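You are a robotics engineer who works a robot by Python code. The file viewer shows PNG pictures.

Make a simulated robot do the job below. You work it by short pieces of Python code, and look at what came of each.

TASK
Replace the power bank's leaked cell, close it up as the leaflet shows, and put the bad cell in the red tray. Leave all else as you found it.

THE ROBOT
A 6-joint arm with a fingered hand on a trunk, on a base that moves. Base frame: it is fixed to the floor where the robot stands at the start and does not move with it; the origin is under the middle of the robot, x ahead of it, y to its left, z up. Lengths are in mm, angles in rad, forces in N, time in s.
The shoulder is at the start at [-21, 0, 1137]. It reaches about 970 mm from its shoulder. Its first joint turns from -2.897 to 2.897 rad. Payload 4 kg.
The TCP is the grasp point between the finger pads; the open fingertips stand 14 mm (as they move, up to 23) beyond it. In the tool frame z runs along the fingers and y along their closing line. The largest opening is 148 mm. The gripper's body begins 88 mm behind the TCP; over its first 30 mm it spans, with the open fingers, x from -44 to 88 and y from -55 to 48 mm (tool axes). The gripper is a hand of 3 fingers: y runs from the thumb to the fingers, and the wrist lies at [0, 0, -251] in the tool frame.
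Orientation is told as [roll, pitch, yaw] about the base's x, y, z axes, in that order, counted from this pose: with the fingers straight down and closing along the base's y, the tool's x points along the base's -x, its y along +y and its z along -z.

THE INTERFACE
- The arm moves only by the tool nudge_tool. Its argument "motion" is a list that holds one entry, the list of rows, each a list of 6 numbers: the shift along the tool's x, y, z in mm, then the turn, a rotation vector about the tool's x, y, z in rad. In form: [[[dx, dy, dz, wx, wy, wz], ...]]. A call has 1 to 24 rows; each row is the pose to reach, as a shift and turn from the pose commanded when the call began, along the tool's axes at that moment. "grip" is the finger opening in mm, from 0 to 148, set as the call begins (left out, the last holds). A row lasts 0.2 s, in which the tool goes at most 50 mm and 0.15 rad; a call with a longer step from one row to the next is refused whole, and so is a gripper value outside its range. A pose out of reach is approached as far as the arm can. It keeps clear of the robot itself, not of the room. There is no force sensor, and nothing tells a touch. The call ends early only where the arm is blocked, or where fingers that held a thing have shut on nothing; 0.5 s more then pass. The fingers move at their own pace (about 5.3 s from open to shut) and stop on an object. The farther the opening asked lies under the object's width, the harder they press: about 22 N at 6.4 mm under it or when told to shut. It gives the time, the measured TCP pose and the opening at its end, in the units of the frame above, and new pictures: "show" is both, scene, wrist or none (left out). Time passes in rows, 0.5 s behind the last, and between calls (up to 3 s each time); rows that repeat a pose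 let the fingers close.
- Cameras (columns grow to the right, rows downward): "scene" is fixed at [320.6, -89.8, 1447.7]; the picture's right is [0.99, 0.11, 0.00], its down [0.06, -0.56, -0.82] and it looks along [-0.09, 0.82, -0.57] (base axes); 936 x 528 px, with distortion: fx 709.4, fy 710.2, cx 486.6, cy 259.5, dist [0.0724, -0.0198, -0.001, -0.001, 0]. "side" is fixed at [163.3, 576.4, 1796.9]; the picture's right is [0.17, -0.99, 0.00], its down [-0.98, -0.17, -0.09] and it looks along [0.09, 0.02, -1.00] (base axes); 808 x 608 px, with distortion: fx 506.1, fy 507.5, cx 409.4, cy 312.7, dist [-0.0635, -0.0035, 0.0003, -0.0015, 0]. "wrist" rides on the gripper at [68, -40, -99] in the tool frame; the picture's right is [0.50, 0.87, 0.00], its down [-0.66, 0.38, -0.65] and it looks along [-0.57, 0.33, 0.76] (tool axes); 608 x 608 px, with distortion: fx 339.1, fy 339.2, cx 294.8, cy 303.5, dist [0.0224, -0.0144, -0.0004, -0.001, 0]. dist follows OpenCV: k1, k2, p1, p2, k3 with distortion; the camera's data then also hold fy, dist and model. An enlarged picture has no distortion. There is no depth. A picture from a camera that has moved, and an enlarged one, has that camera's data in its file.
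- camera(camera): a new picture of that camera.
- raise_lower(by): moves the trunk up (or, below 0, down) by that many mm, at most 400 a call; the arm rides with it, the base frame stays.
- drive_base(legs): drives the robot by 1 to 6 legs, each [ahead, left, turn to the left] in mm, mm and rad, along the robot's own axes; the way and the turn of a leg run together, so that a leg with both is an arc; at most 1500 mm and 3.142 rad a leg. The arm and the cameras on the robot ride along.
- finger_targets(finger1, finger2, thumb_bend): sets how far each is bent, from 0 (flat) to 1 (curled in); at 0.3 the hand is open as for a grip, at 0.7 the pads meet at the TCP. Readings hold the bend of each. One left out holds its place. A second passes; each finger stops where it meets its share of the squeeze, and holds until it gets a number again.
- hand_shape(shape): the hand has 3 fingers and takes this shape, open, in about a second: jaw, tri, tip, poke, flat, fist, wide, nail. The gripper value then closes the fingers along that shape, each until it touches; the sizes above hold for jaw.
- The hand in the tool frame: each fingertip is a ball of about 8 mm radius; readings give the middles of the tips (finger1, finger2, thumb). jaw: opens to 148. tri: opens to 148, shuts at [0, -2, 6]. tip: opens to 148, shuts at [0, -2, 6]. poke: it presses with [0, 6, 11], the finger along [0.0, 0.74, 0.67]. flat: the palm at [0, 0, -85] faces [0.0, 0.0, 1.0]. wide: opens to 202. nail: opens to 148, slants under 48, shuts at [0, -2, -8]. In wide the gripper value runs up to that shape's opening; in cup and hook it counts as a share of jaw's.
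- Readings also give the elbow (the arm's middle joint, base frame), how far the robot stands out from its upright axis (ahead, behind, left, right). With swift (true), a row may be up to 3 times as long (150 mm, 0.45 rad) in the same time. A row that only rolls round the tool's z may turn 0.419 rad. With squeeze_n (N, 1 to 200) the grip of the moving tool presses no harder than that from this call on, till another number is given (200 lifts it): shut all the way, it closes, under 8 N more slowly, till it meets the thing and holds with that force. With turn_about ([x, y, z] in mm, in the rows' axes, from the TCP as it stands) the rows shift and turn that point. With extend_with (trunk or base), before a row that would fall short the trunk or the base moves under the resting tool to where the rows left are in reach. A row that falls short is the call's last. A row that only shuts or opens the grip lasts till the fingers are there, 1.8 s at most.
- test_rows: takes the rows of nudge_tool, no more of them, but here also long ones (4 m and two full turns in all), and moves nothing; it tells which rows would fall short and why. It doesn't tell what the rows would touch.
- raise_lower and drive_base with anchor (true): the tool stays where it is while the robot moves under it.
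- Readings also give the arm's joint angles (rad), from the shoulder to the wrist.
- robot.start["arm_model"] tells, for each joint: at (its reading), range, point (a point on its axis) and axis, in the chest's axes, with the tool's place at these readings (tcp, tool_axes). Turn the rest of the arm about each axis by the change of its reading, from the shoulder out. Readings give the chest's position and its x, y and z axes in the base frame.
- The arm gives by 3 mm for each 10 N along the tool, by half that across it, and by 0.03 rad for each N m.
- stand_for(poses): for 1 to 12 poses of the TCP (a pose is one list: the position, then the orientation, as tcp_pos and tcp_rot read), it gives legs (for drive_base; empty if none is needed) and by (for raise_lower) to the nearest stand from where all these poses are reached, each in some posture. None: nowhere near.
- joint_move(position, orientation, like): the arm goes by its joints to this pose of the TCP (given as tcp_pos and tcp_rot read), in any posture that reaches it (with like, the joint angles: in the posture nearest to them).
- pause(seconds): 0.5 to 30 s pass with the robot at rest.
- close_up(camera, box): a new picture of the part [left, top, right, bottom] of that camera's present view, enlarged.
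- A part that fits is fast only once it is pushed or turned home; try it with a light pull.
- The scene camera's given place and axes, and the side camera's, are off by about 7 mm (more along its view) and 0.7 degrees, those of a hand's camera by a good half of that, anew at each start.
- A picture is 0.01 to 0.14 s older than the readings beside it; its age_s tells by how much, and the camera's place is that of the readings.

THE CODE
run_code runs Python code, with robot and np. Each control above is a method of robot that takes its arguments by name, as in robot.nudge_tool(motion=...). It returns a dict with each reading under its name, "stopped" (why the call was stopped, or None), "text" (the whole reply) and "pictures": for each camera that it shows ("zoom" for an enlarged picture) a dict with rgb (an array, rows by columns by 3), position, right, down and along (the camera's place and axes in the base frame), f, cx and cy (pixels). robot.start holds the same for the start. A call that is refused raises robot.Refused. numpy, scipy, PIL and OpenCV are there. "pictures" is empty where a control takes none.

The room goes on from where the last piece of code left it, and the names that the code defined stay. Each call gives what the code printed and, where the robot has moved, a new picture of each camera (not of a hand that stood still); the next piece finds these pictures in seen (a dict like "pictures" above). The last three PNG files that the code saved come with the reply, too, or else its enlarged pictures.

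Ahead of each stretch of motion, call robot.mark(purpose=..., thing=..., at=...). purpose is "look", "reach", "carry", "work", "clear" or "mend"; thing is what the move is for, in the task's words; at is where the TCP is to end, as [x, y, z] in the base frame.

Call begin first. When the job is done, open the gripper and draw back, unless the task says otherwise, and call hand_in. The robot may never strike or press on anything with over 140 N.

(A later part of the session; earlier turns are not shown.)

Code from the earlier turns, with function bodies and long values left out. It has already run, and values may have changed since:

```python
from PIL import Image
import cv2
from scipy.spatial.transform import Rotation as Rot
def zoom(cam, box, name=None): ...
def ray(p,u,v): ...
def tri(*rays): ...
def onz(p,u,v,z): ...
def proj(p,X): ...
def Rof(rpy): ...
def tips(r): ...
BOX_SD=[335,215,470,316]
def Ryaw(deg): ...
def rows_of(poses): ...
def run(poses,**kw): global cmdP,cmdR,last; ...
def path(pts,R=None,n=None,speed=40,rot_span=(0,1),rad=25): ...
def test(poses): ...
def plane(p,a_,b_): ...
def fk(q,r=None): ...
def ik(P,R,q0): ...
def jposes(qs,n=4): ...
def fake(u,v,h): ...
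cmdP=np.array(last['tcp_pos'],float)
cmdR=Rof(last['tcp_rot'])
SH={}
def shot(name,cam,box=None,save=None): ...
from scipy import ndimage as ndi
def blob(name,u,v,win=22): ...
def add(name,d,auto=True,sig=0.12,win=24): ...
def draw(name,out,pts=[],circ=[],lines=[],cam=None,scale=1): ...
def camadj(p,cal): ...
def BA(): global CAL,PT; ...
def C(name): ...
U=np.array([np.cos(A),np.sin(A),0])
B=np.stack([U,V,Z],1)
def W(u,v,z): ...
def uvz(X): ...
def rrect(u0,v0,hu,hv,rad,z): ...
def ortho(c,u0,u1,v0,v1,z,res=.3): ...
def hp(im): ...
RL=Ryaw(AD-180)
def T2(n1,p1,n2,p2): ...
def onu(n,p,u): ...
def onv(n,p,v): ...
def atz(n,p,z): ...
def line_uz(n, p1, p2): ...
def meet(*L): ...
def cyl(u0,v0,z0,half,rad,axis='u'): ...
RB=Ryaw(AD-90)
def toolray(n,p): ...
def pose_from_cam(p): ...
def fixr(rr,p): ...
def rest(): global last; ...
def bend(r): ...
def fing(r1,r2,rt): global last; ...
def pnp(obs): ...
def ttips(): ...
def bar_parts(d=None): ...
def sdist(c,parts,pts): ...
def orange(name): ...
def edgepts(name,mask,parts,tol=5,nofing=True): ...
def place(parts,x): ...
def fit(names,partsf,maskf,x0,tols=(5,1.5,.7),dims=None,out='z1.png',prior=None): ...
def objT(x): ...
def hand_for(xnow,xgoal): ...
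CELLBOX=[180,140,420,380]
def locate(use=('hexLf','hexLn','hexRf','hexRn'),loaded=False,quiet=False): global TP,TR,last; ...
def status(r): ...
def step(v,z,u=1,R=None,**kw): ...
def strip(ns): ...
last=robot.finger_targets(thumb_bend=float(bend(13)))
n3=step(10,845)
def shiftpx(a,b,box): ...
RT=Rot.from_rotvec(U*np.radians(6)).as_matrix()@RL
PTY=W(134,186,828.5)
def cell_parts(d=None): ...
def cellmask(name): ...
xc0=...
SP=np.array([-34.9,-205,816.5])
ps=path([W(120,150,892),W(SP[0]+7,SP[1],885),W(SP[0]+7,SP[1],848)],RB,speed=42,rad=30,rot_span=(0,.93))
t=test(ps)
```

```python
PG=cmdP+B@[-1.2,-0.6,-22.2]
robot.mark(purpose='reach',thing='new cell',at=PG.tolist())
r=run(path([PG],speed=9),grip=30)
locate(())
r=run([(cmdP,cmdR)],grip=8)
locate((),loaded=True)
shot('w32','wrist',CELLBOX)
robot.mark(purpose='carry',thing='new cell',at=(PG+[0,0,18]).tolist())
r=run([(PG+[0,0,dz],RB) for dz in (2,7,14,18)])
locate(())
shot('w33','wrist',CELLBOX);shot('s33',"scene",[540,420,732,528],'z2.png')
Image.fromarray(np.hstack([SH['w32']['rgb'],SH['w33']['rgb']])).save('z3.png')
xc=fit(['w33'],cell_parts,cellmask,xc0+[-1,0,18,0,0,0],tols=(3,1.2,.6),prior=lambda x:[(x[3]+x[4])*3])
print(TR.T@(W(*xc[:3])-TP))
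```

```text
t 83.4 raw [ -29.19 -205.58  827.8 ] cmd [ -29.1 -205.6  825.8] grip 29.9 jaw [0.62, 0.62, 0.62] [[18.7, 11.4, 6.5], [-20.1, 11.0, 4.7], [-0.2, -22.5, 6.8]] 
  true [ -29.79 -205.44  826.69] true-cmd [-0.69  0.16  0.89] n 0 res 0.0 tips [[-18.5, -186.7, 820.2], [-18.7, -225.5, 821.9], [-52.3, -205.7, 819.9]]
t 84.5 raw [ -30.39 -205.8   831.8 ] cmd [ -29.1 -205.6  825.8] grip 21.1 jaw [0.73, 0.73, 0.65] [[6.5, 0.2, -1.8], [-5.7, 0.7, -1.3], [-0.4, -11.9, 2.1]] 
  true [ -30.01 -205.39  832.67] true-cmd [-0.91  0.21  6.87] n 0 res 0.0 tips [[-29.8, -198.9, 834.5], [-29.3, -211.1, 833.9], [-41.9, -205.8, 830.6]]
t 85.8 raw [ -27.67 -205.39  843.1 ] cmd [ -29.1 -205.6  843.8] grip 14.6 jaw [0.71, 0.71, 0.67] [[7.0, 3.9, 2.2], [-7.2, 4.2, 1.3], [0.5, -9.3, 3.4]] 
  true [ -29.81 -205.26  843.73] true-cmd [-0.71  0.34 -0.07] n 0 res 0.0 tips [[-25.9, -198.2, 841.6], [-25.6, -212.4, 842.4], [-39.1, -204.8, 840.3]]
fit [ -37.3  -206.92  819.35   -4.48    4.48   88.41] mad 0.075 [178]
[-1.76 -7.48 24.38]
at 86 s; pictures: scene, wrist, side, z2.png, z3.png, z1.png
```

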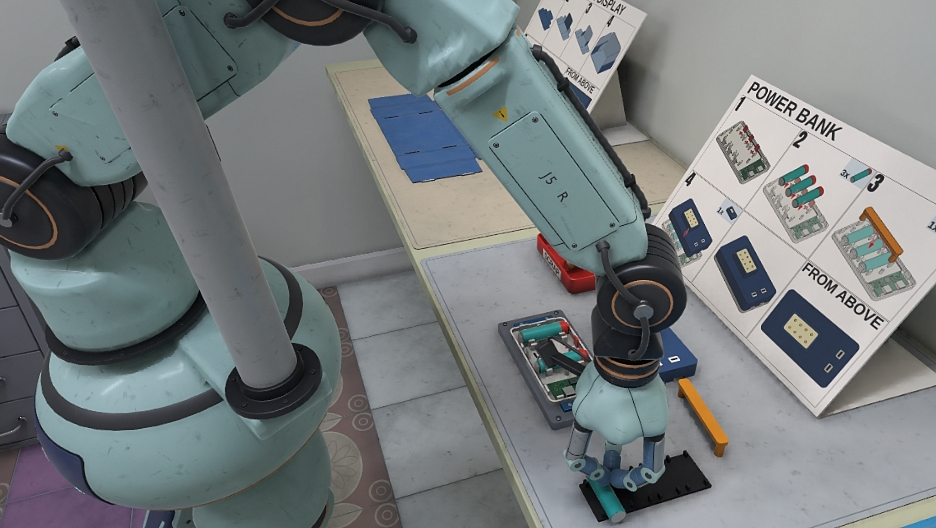

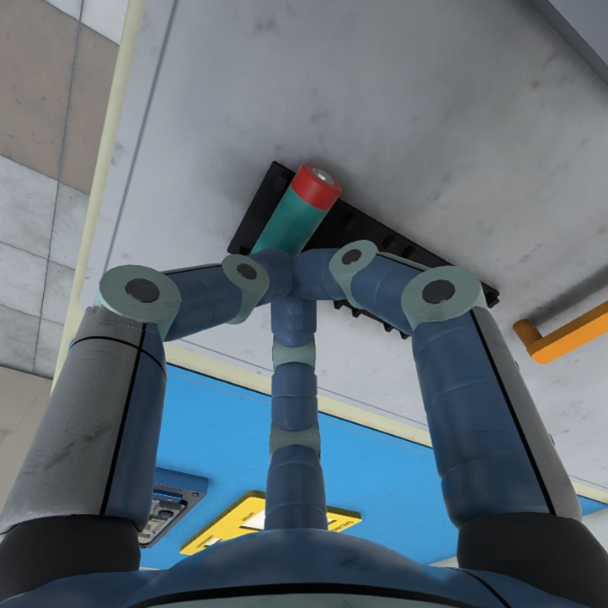

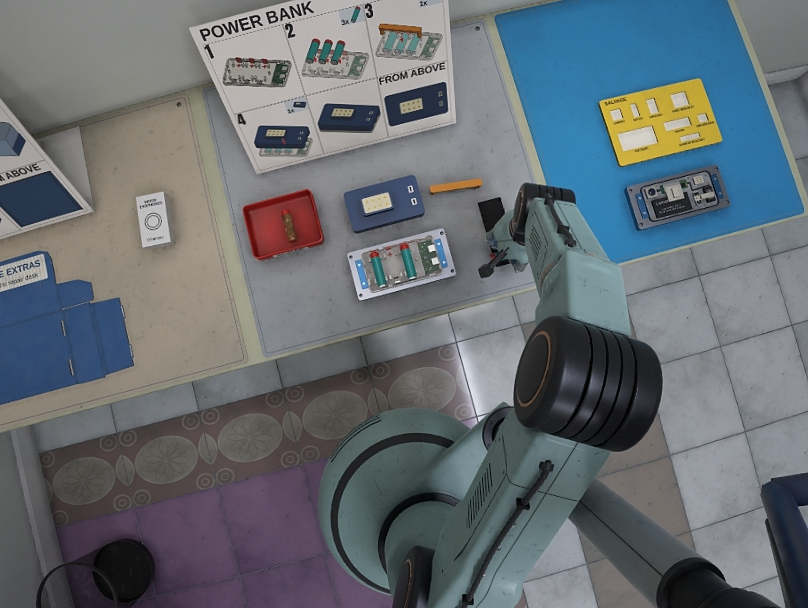

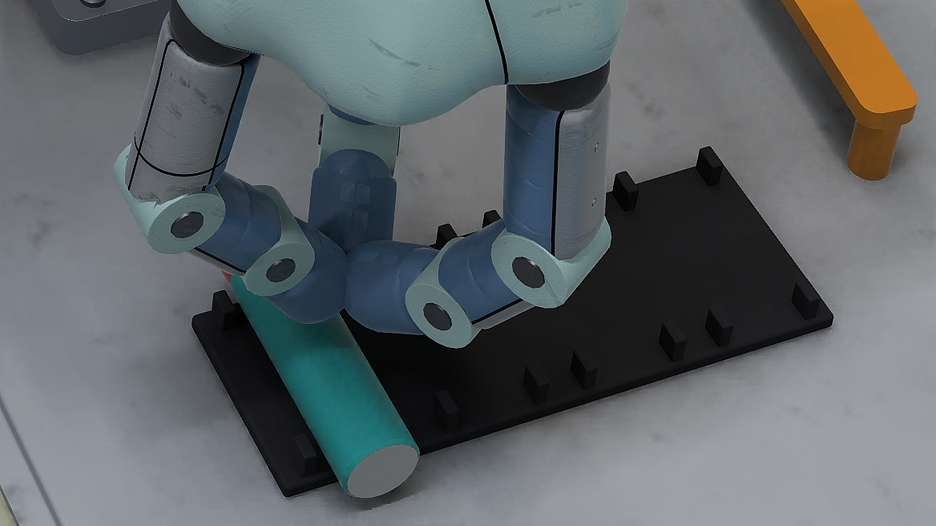

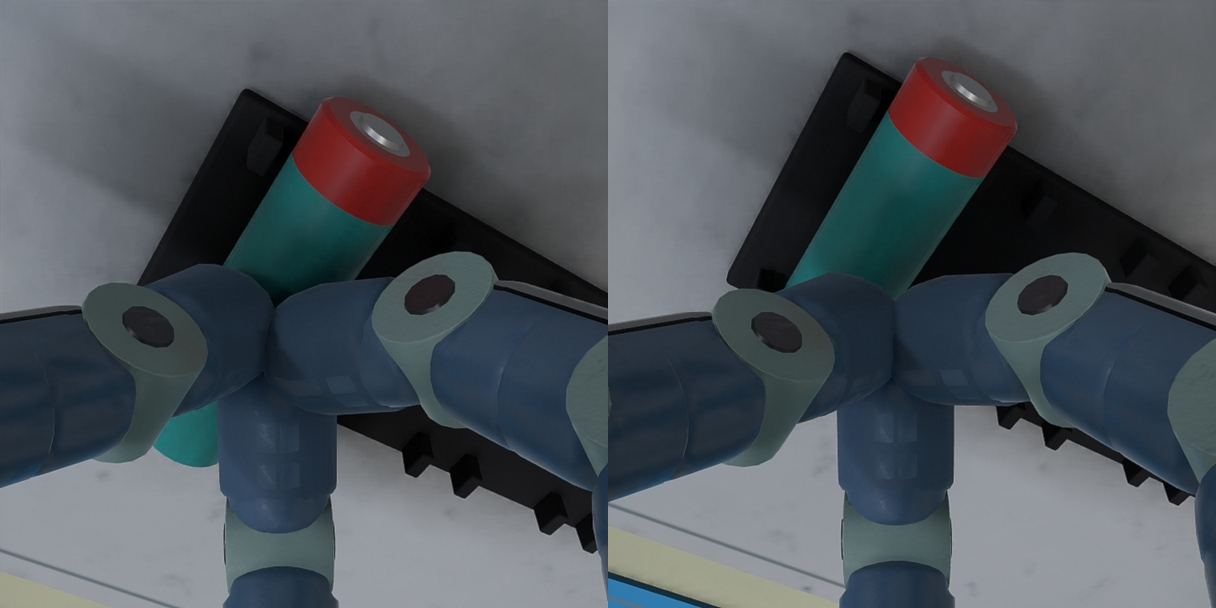

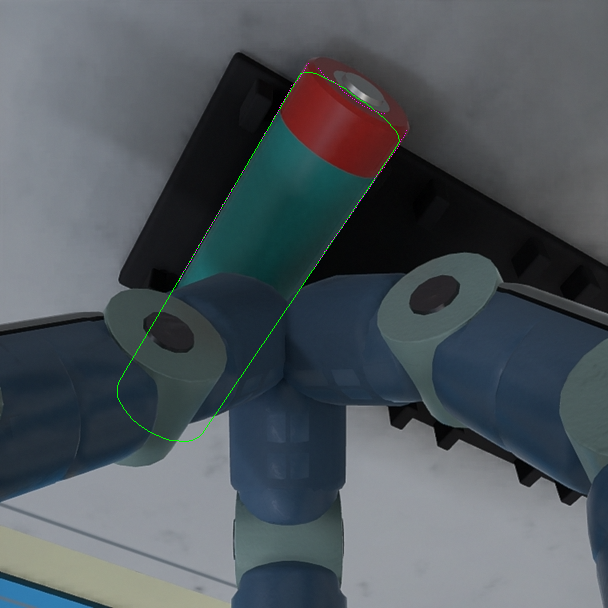

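```python
xc=fit(['w33'],cell_parts,cellmask,xc0+[-.5,0,.5,0,0,0],tols=(3,1.2,.6),prior=lambda x:[x[3]*5,x[4]*5,(x[2]-816.8)*3],out='z3.png')
xs=fit(['s33'],cell_parts,cellmask,xc0,tols=(2,1.0),prior=lambda x:[x[3]*5,x[4]*5,(x[2]-816.3)*5],out=None)
print('rack corner',proj(C('s33'),onz(C('c_scene'),874,266,807)),proj(C('s33'),onz(C('c_scene'),88,270,807)))
print(uvz(TP),uvz(cmdP))
```

```text
fit [ -36.75 -205.03  816.84    0.     -0.     89.61] mad 0.057 [164]
fit [ -35.05 -203.8   816.3     0.      0.     90.33] mad 0.161 [148]
rack corner [832.7  313.72] [192.75 316.99]
[ -29.81 -205.26  843.73] [ -29.1 -205.6  843.8]
at 86 s; pictures: z3.png
```

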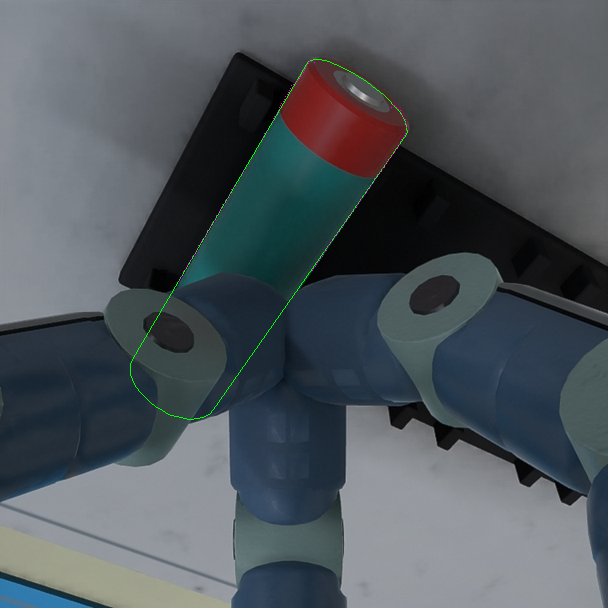

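```python
PG=cmdP+B@[2.6,0.2,-17.9]
robot.mark(purpose='mend',thing='new cell',at=PG.tolist())
fing(10.5,10.5,31)
r=run([(PG+B@[du,0,dz],RB) for du,dz in ((1,15),(3,9),(2.5,3.5),(1.5,.5),(0,0))])
locate(())
last=robot.finger_targets(finger1=float(bend(9)),finger2=float(bend(9)),thumb_bend=float(bend(18.5)));status(last)
locate((),loaded=True)
shot('w34','wrist',CELLBOX)
ft=np.array(last['fingertips'])
if ft[:,2].min()>3.5 and ft[2,1]<-19.5:
    robot.mark(purpose='carry',thing='new cell',at=(PG+[0,0,14]).tolist())
    r=run([(PG+[0,0,dz],RB) for dz in (2,6,11,14)])
    locate(())
shot('w35','wrist',CELLBOX);shot('s35',"scene",[540,420,732,528],'z2.png')
Image.fromarray(np.hstack([SH['w34']['rgb'],SH['w35']['rgb']])).save('z3.png')
xc=fit(['w35'],cell_parts,cellmask,[*uvz(TP+TR@[0,-8.6,9]),0,0,90],tols=(3,1.2,.6),prior=lambda x:[(x[3]+x[4])*3])
print(TR.T@(W(*xc[:3])-TP))
```

```text
t 86.9 raw [ -27.76 -205.35  843.  ] cmd [ -29.1 -205.6  843.8] grip 24.2 fingers [0.68, 0.68, 0.57] [[10.1, 6.0, 5.4], [-10.1, 6.1, 6.2], [0.6, -32.7, 5.8]] 
rest [ -29.58 -205.06  843.04] err [-0.48  0.54 -0.76] roterr [0.27 0.05 0.17]
 tips uvz [[-23.6, -194.9, 837.7], [-23.5, -215.1, 836.8], [-62.3, -204.5, 837.3]]
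t 88.2 raw [ -26.05 -204.49  826.6 ] cmd [ -26.5 -205.4  825.9] grip 24.6 fingers [0.68, 0.68, 0.57] [[10.1, 6.0, 5.4], [-10.1, 6.1, 6.2], [0.6, -32.7, 5.8]] 
  true [ -27.47 -205.11  826.52] true-cmd [-0.97  0.29  0.62] n 0 res 0.0 tips [[-21.5, -195.0, 821.1], [-21.3, -215.2, 820.3], [-60.2, -204.6, 820.8]]
t 89.3 raw [ -29.04 -204.55  827.  ] cmd [ -26.5 -205.4  825.9] grip 13.0 fingers [0.69, 0.68, 0.65] [[8.0, 8.2, 5.9], [-9.2, 8.5, 5.6], [-0.1, -19.4, 7.0]] 
  true [ -30.05 -204.95  826.53] true-cmd [-3.55  0.45  0.63] n 0 res 0.0 tips [[-21.9, -196.9, 820.6], [-21.6, -214.1, 820.9], [-49.5, -205.1, 819.6]]
fit [ -36.85 -205.38  815.44    1.57   -1.57   90.41] mad 0.1 [233]
[-0.45 -6.74 11.13]
at 89 s; pictures: scene, wrist, side, z2.png, z3.png, z1.png
```

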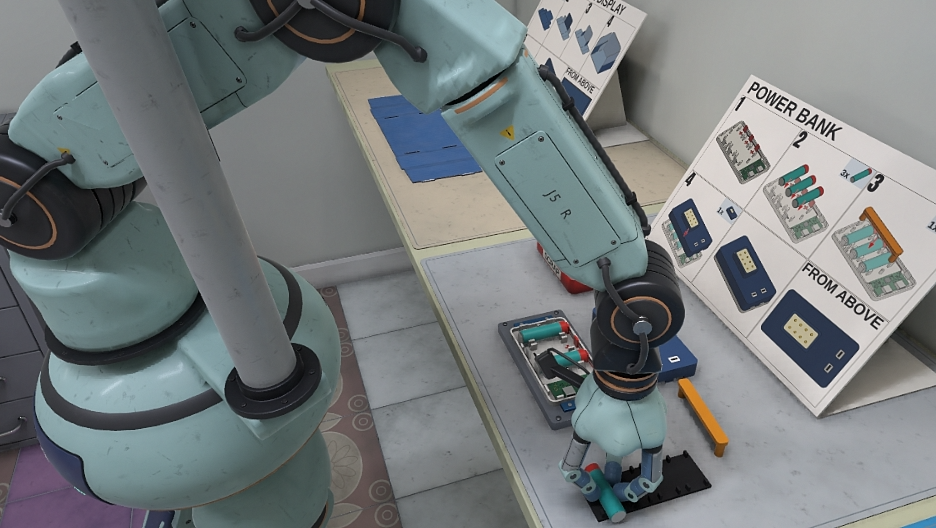

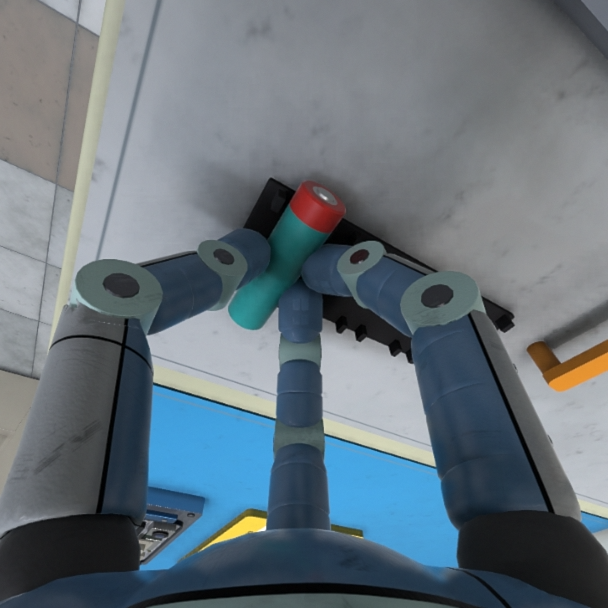

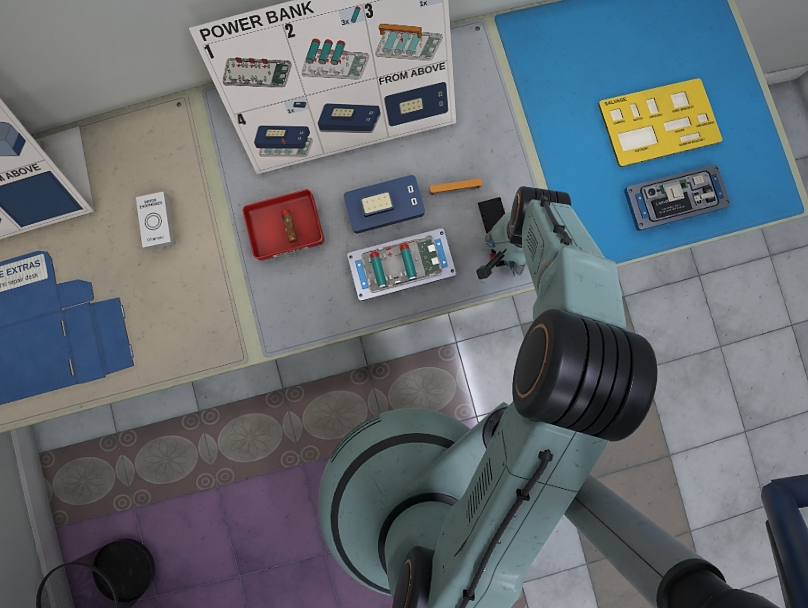

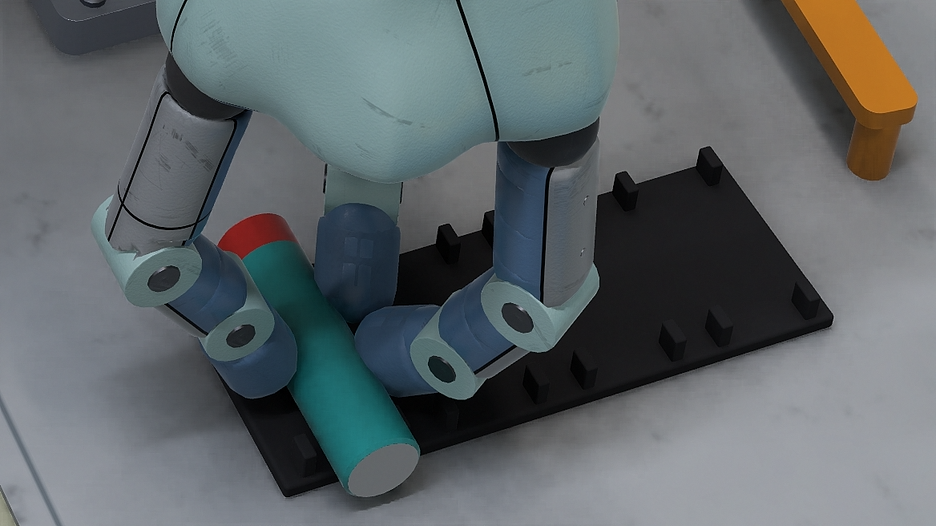

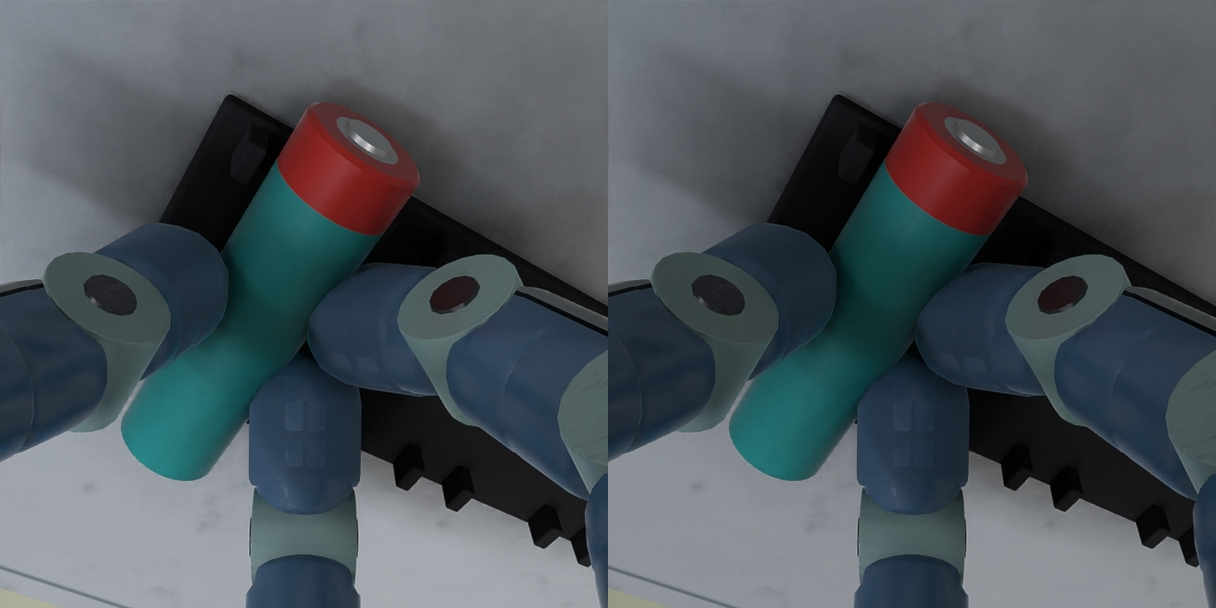

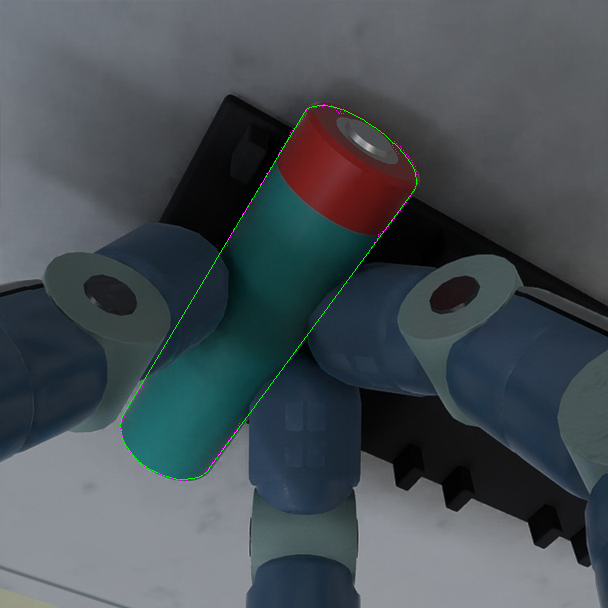

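```python
PG=PG+B@[-2.8,0,0]
robot.mark(purpose='carry',thing='new cell',at=(PG+[0,0,14]).tolist())
r=run([(PG+[0,0,dz],RB) for dz in (0,2,6,11,14)])
locate(())
shot('w36','wrist',CELLBOX);shot('s36',"scene",[540,420,732,528],'z2.png')
xc=fit(['w36'],cell_parts,cellmask,[*uvz(TP+TR@[0,-6.7,10.5]),0,0,90],tols=(3,1.2,.6),prior=lambda x:[(x[3]+x[4])*3])
print(TR.T@(W(*xc[:3])-TP))
```

```text
t 90.6 raw [ -29.08 -204.86  840.2 ] cmd [ -29.3 -205.4  839.9] grip 10.1 fingers [0.69, 0.69, 0.64] [[8.0, 5.6, 6.0], [-7.5, 4.8, 5.7], [0.2, -20.2, 6.0]] 
  true [ -30.09 -205.6   840.35] true-cmd [-0.79 -0.2   0.45] n 0 res 0.0 tips [[-24.5, -197.6, 834.4], [-25.3, -213.1, 834.6], [-50.3, -205.4, 834.4]]
fit [ -38.67 -205.79  822.58  -11.91   11.91   85.43] mad 0.144 [145]
[-0.22 -8.55 17.79]
at 91 s; pictures: scene, wrist, side, z2.png, z1.png
```

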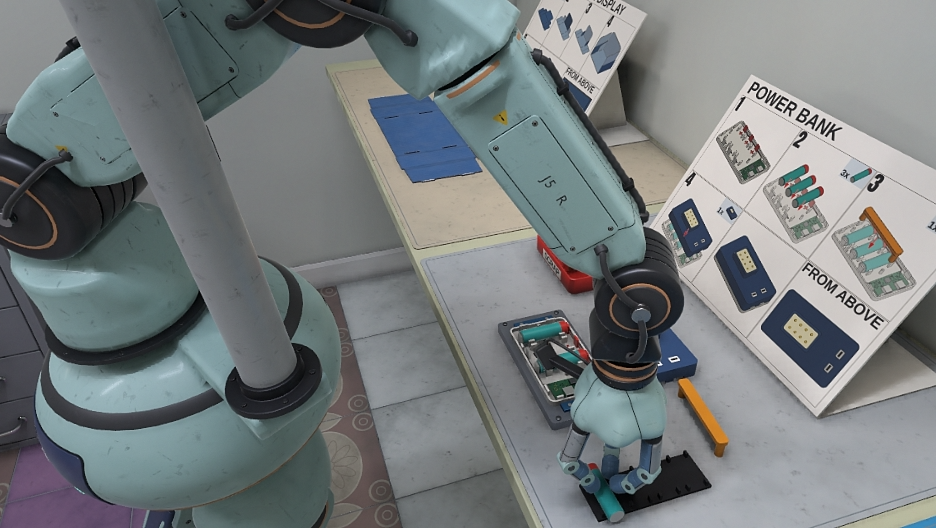

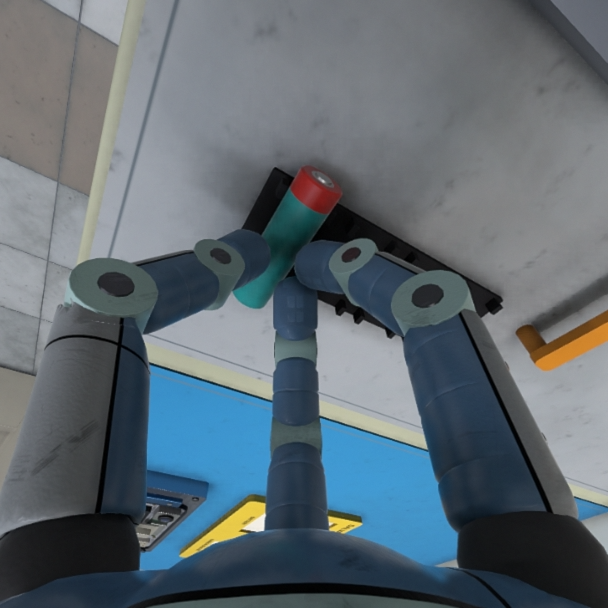

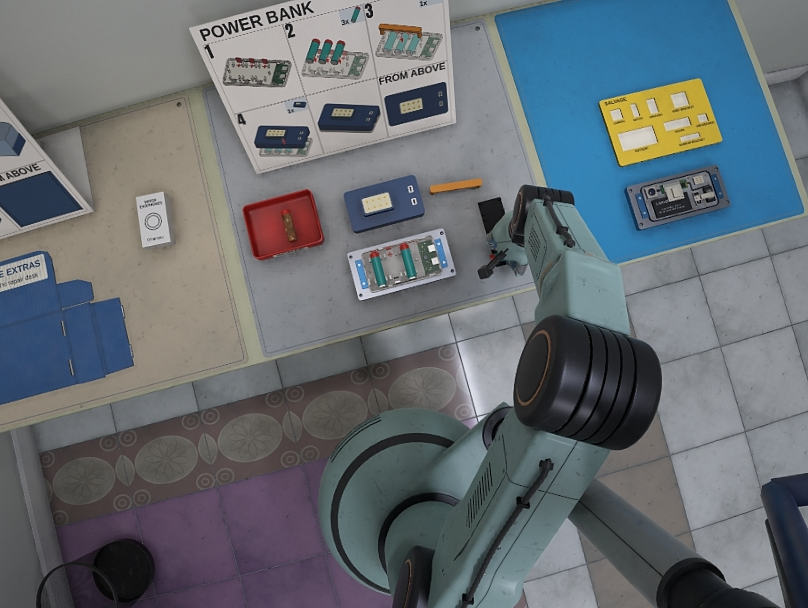

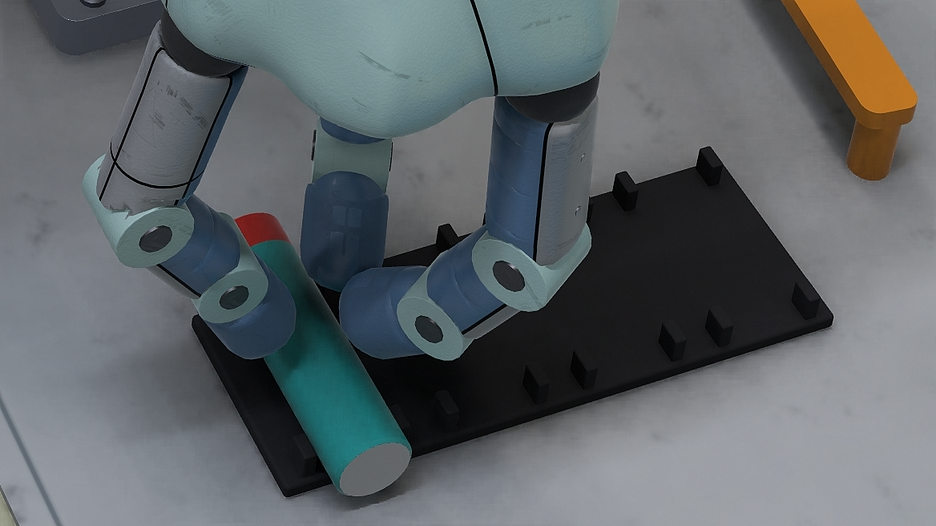

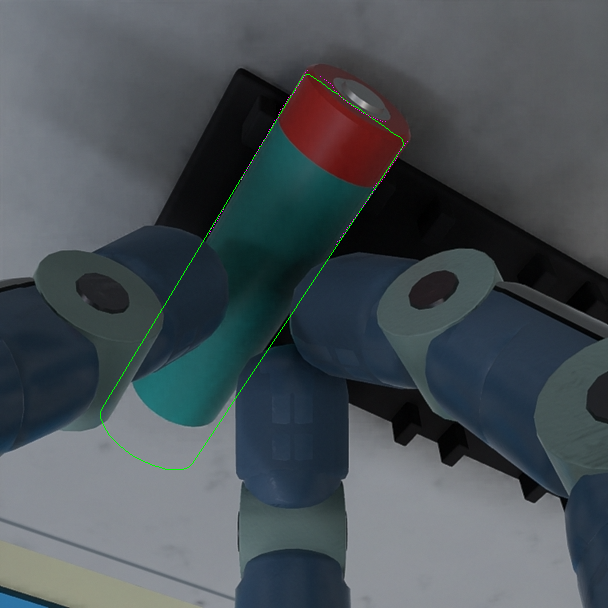

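```python
xc=fit(['w36'],cell_parts,cellmask,[-37.5,-205,816.5,0,0,90],tols=(3,1.2,.6),prior=lambda x:[x[3]*5,x[4]*5],out=None)
rel=W(*xc[:3])-TP;print(rel@B)
PG=cmdP+rel-B@[-9.3,0,-7.3];print(uvz(PG))
robot.mark(purpose='mend',thing='new cell',at=PG.tolist())
fing(6.5,6.5,30.5)
r=run([(PG+B@[du,0,dz],RB) for du,dz in ((2.5,14),(4.5,8),(4.5,2.5),(3,0),(0,0))])
locate(())
last=robot.finger_targets(thumb_bend=float(bend(13)));status(last)
locate((),loaded=True)
shot('w37','wrist',CELLBOX);shot('s37',"scene",[540,420,732,528],'z2.png')
xc=fit(['w37'],cell_parts,cellmask,[*uvz(TP+TR@[0,-7.5,7.5]),0,0,90],tols=(3,1.2,.6),prior=lambda x:[x[3]*5,x[4]*5])
print(TR.T@(W(*xc[:3])-TP))
```

```text
fit [ -36.9  -205.55  815.1     0.01   -0.01   89.6 ] mad 0.128 [200]
[ -6.81   0.05 -25.25]
[ -26.81 -205.35  821.95]
t 91.5 raw [ -29.13 -204.73  840.  ] cmd [ -29.3 -205.4  839.9] grip 21.8 fingers [0.69, 0.69, 0.57] [[7.1, 4.0, 7.8], [-8.5, 4.0, 5.4], [0.4, -31.5, 6.4]] 
rest [ -29.97 -205.75  839.98] err [-0.67 -0.35  0.08] roterr [0.18 0.14 0.17]
 tips uvz [[-26.0, -198.6, 832.2], [-26.0, -214.2, 834.5], [-61.5, -205.4, 833.7]]
t 93.0 raw [ -25.67 -205.1   822.9 ] cmd [ -26.81 -205.35  821.95] grip 23.2 fingers [0.69, 0.69, 0.57] [[7.0, 5.8, 5.8], [-6.5, 4.5, 5.6], [0.4, -31.5, 6.4]] 
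  true [ -27.63 -205.77  823.16] true-cmd [-0.82 -0.43  1.21] n 0 res 0.0 tips [[-21.9, -198.7, 817.4], [-23.1, -212.2, 817.5], [-59.1, -205.5, 816.8]]
t 93.9 raw [ -27.91 -206.16  823.7 ] cmd [ -26.81 -205.35  821.95] grip 14.6 fingers [0.69, 0.69, 0.65] [[6.1, 4.7, 6.7], [-7.5, 4.8, 5.9], [0.5, -23.8, 10.7]] 
  true [ -26.97 -205.17  824.52] true-cmd [-0.16  0.17  2.58] n 0 res 0.0 tips [[-22.3, -199.0, 817.8], [-22.1, -212.6, 818.6], [-50.8, -204.8, 813.9]]
fit [ -36.6  -204.36  816.65    0.01   -0.01   89.7 ] mad 0.108 [227]
[ 0.84 -9.61  7.89]
at 94 s; pictures: scene, wrist, side, z2.png, z1.png
```

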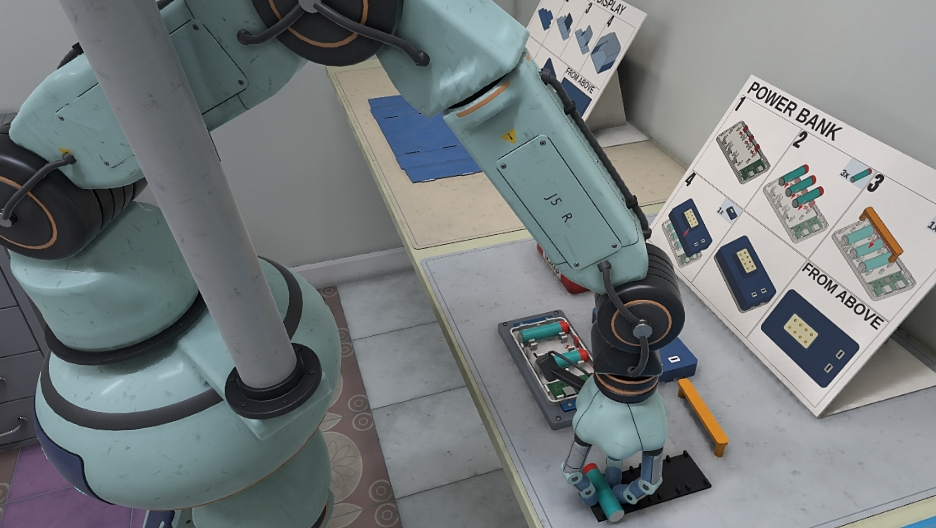

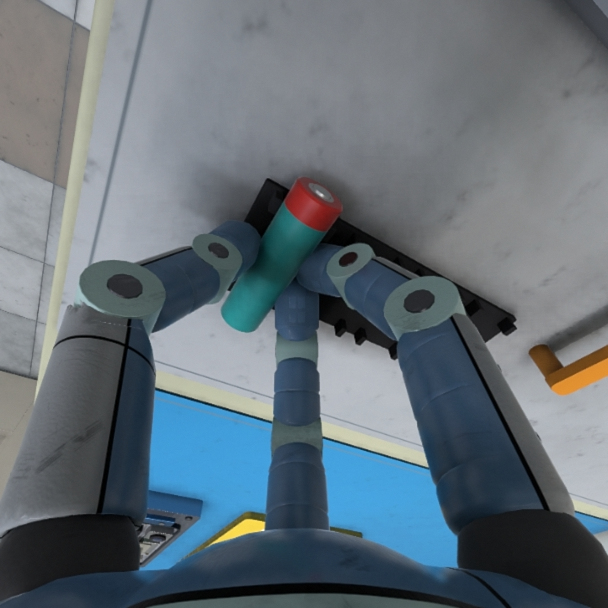

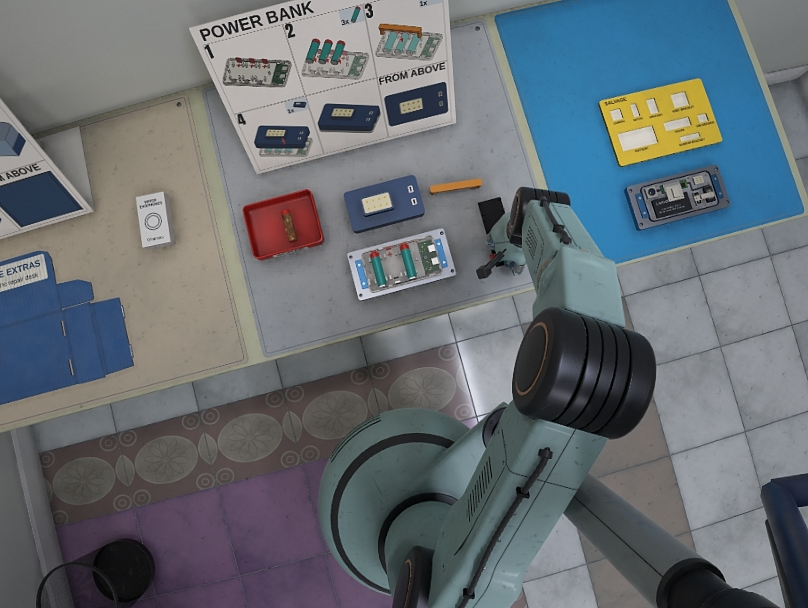

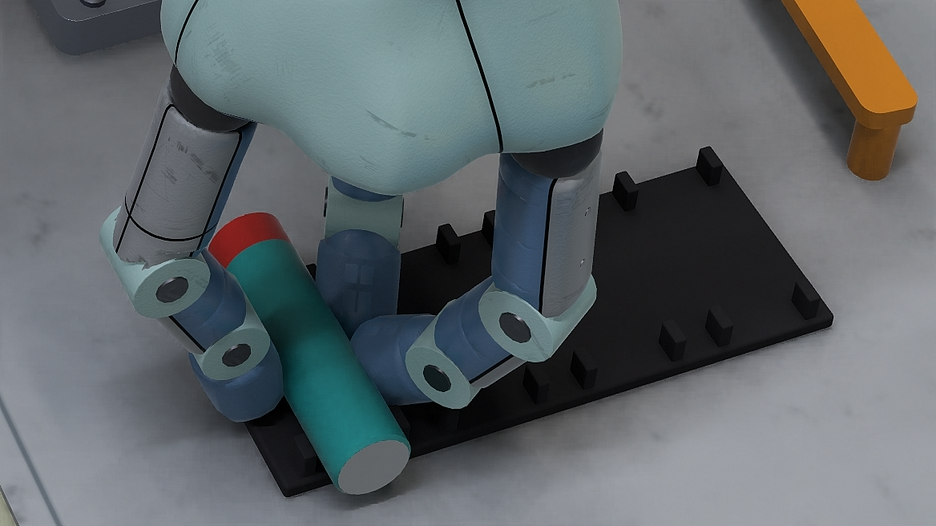

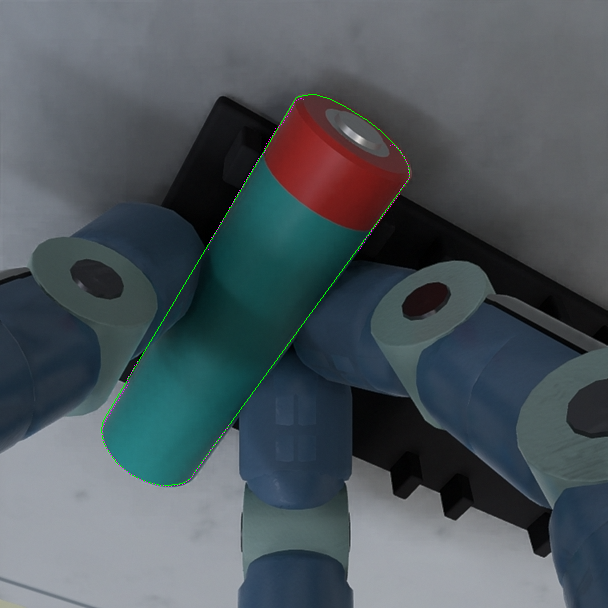

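```python
robot.mark(purpose='carry',thing='new cell',at=(PG+[0,0,16]).tolist())
r=run([(PG+[0,0,dz],RB) for dz in (3,8,13,16)])
locate(())
shot('w38','wrist',CELLBOX);shot('s38',"scene",[540,420,732,528],'z2.png')
xc=fit(['w38'],cell_parts,cellmask,[*uvz(TP+TR@[.8,-9.6,7.9]),0,0,90],tols=(3,1.2,.6),prior=lambda x:[(x[3]+x[4])*3])
print(TR.T@(W(*xc[:3])-TP))
```

```text
t 95.0 raw [ -27.54 -204.14  838.4 ] cmd [ -26.81 -205.35  837.95] grip 14.8 fingers [0.69, 0.69, 0.66] [[6.1, 4.7, 6.7], [-7.5, 4.8, 5.9], [0.0, -23.4, 10.1]] 
  true [ -27.9 -204.8  839.7] true-cmd [-1.09  0.54  1.75] n 0 res 0.0 tips [[-23.2, -198.7, 833.0], [-23.1, -212.3, 833.8], [-51.3, -204.9, 829.6]]
fit [ -37.74 -203.99  832.21   -0.13    0.13   88.95] mad 0.087 [235]
[ 0.84 -9.83  7.5 ]
at 95 s; pictures: scene, wrist, side, z2.png, z1.png
```

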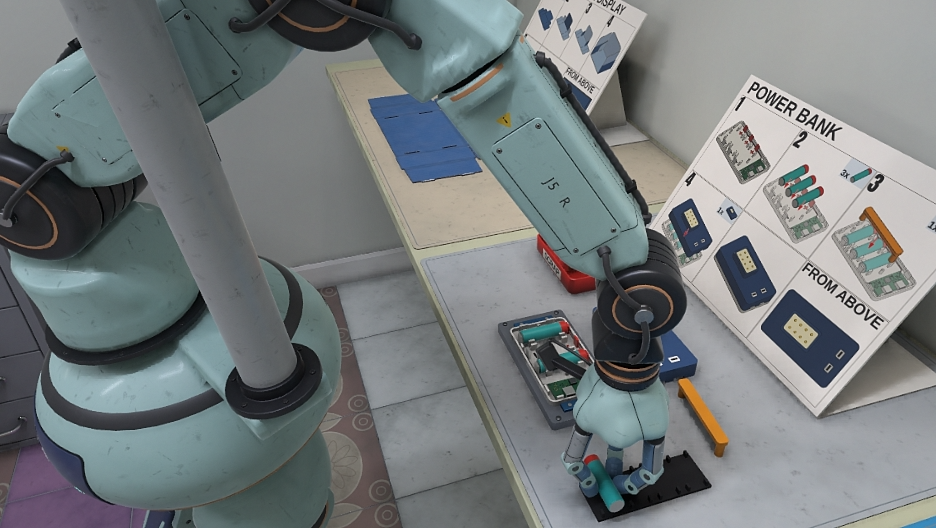

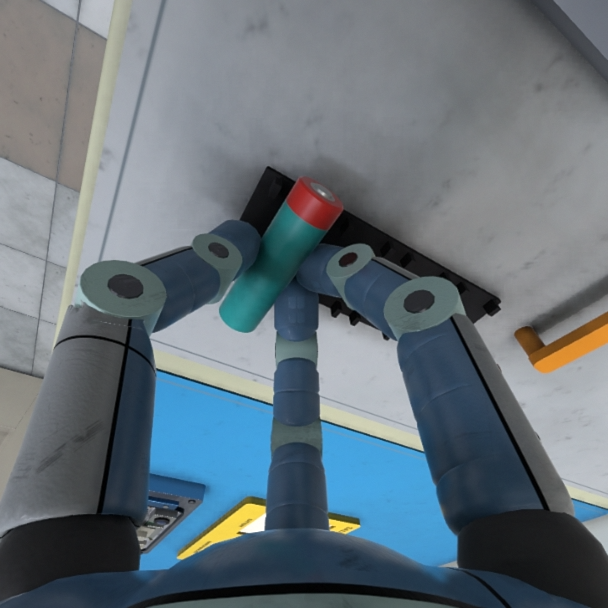

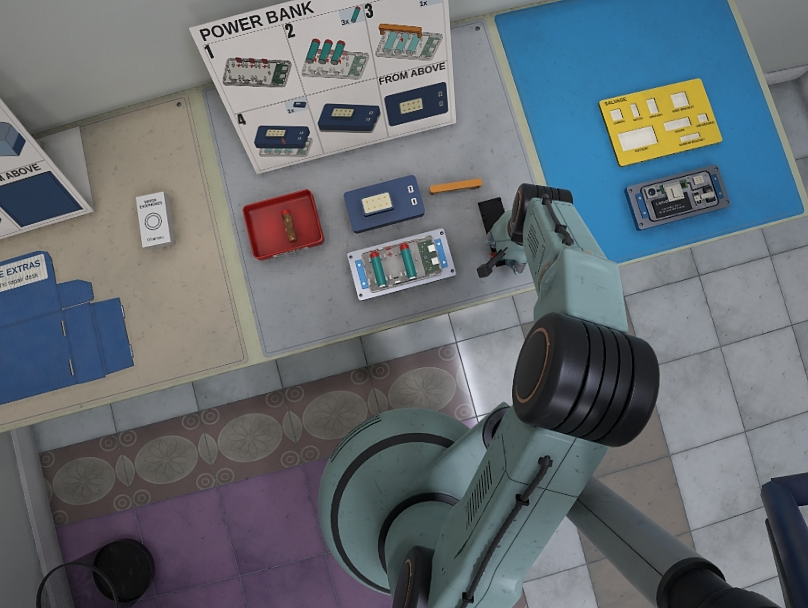

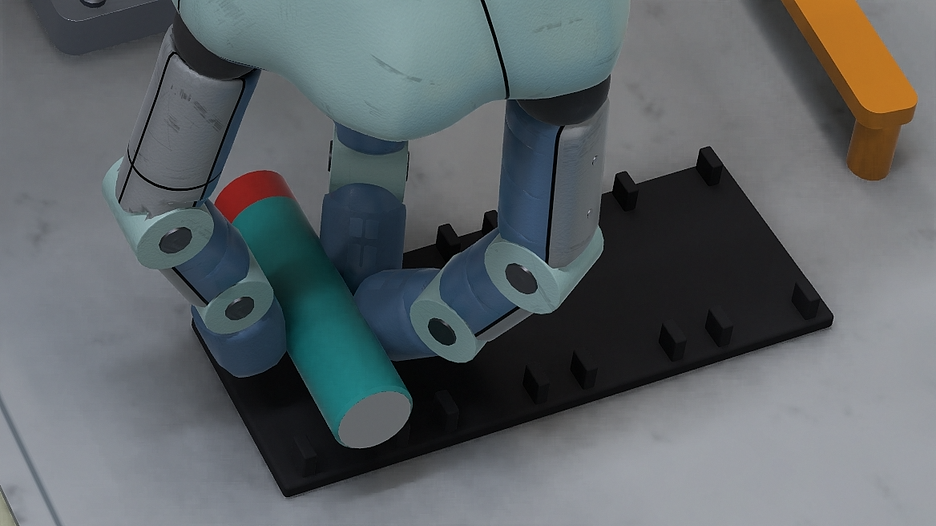

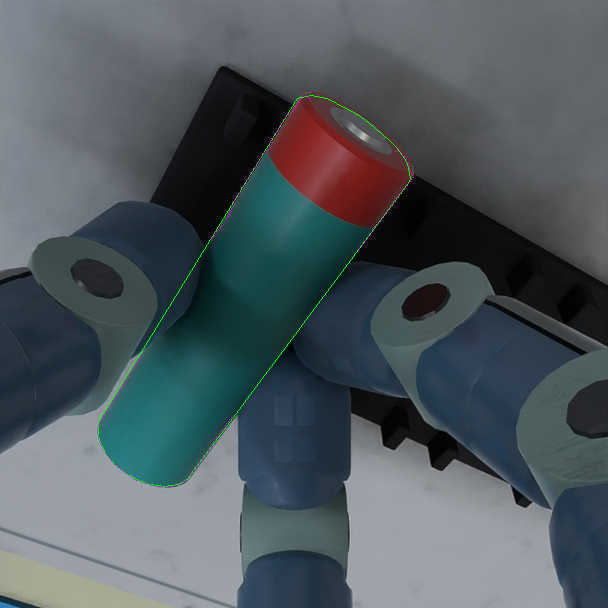

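```python
xc_=xc.copy();xc_[3:5]=0
P,R=hand_for(xc_,[0,16.8,845,6,0,0]);print(uvz(P))
robot.mark(purpose='carry',thing='new cell',at=P.tolist())
ps=path([cmdP+B@[2,10,38],P+[0,0,24],P],R,speed=28,rad=25,rot_span=(.05,.93));t=test(ps);print(len(ps),t)
if t.startswith('every'):
    r=run(ps);locate()
    shot('w39','wrist',CELLBOX);shot('s39',"scene",[485,295,641,383])
    xc=fit(['w39'],cell_parts,cellmask,[*uvz(TP+TR@[.8,-9.8,7.5]),0,0,0],tols=(1.2,.6),prior=lambda x:[x[3]*3],out=None)
    print(TR.T@(W(*xc[:3])-TP))
    def plates():
        return [[W(s*u,16.8+v,832.1) for u,v in ((33,-5),(36,-5),(36,5),(33,5),(33,-5))] for s in (1,-1)]
    def cell_lines(x):
        p,R=objT(x);return [[p+R@[s,rad*np.cos(t),rad*np.sin(t)] for t in np.linspace(0,6.29,40)] for s,rad in ((-32.5,8.4),(23,9),(31.5,8.4),(32.5,3))]
    draw('w39','z1.png',lines=cell_lines(xc)+plates(),scale=2);draw('s39','z2.png',lines=cell_lines(xc)+plates(),scale=2)
```

```text
[ -1.15   5.3  849.56]
17 every row is in reach
t 98.7 raw [ -1.4    5.16 849.6 ] cmd [ -1.15   5.3  849.56] grip 14.7 fingers [0.69, 0.69, 0.66] [[6.1, 4.7, 6.7], [-7.5, 4.8, 5.9], [0.0, -23.4, 10.1]] 
  true [ -2.47   6.06 851.1 ] true-cmd [-1.32  0.75  1.53] n 3 res 1.2 tips [[3.7, 2.2, 844.0], [-9.8, 1.7, 844.7], [-3.1, 30.4, 843.4]]
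fit [ -2.38  16.28 842.73  -0.     3.64  -0.68] mad 0.094 [260]
[ 0.35 -9.32  9.36]
at 99 s; pictures: scene, wrist, side, z1.png, z2.png
```

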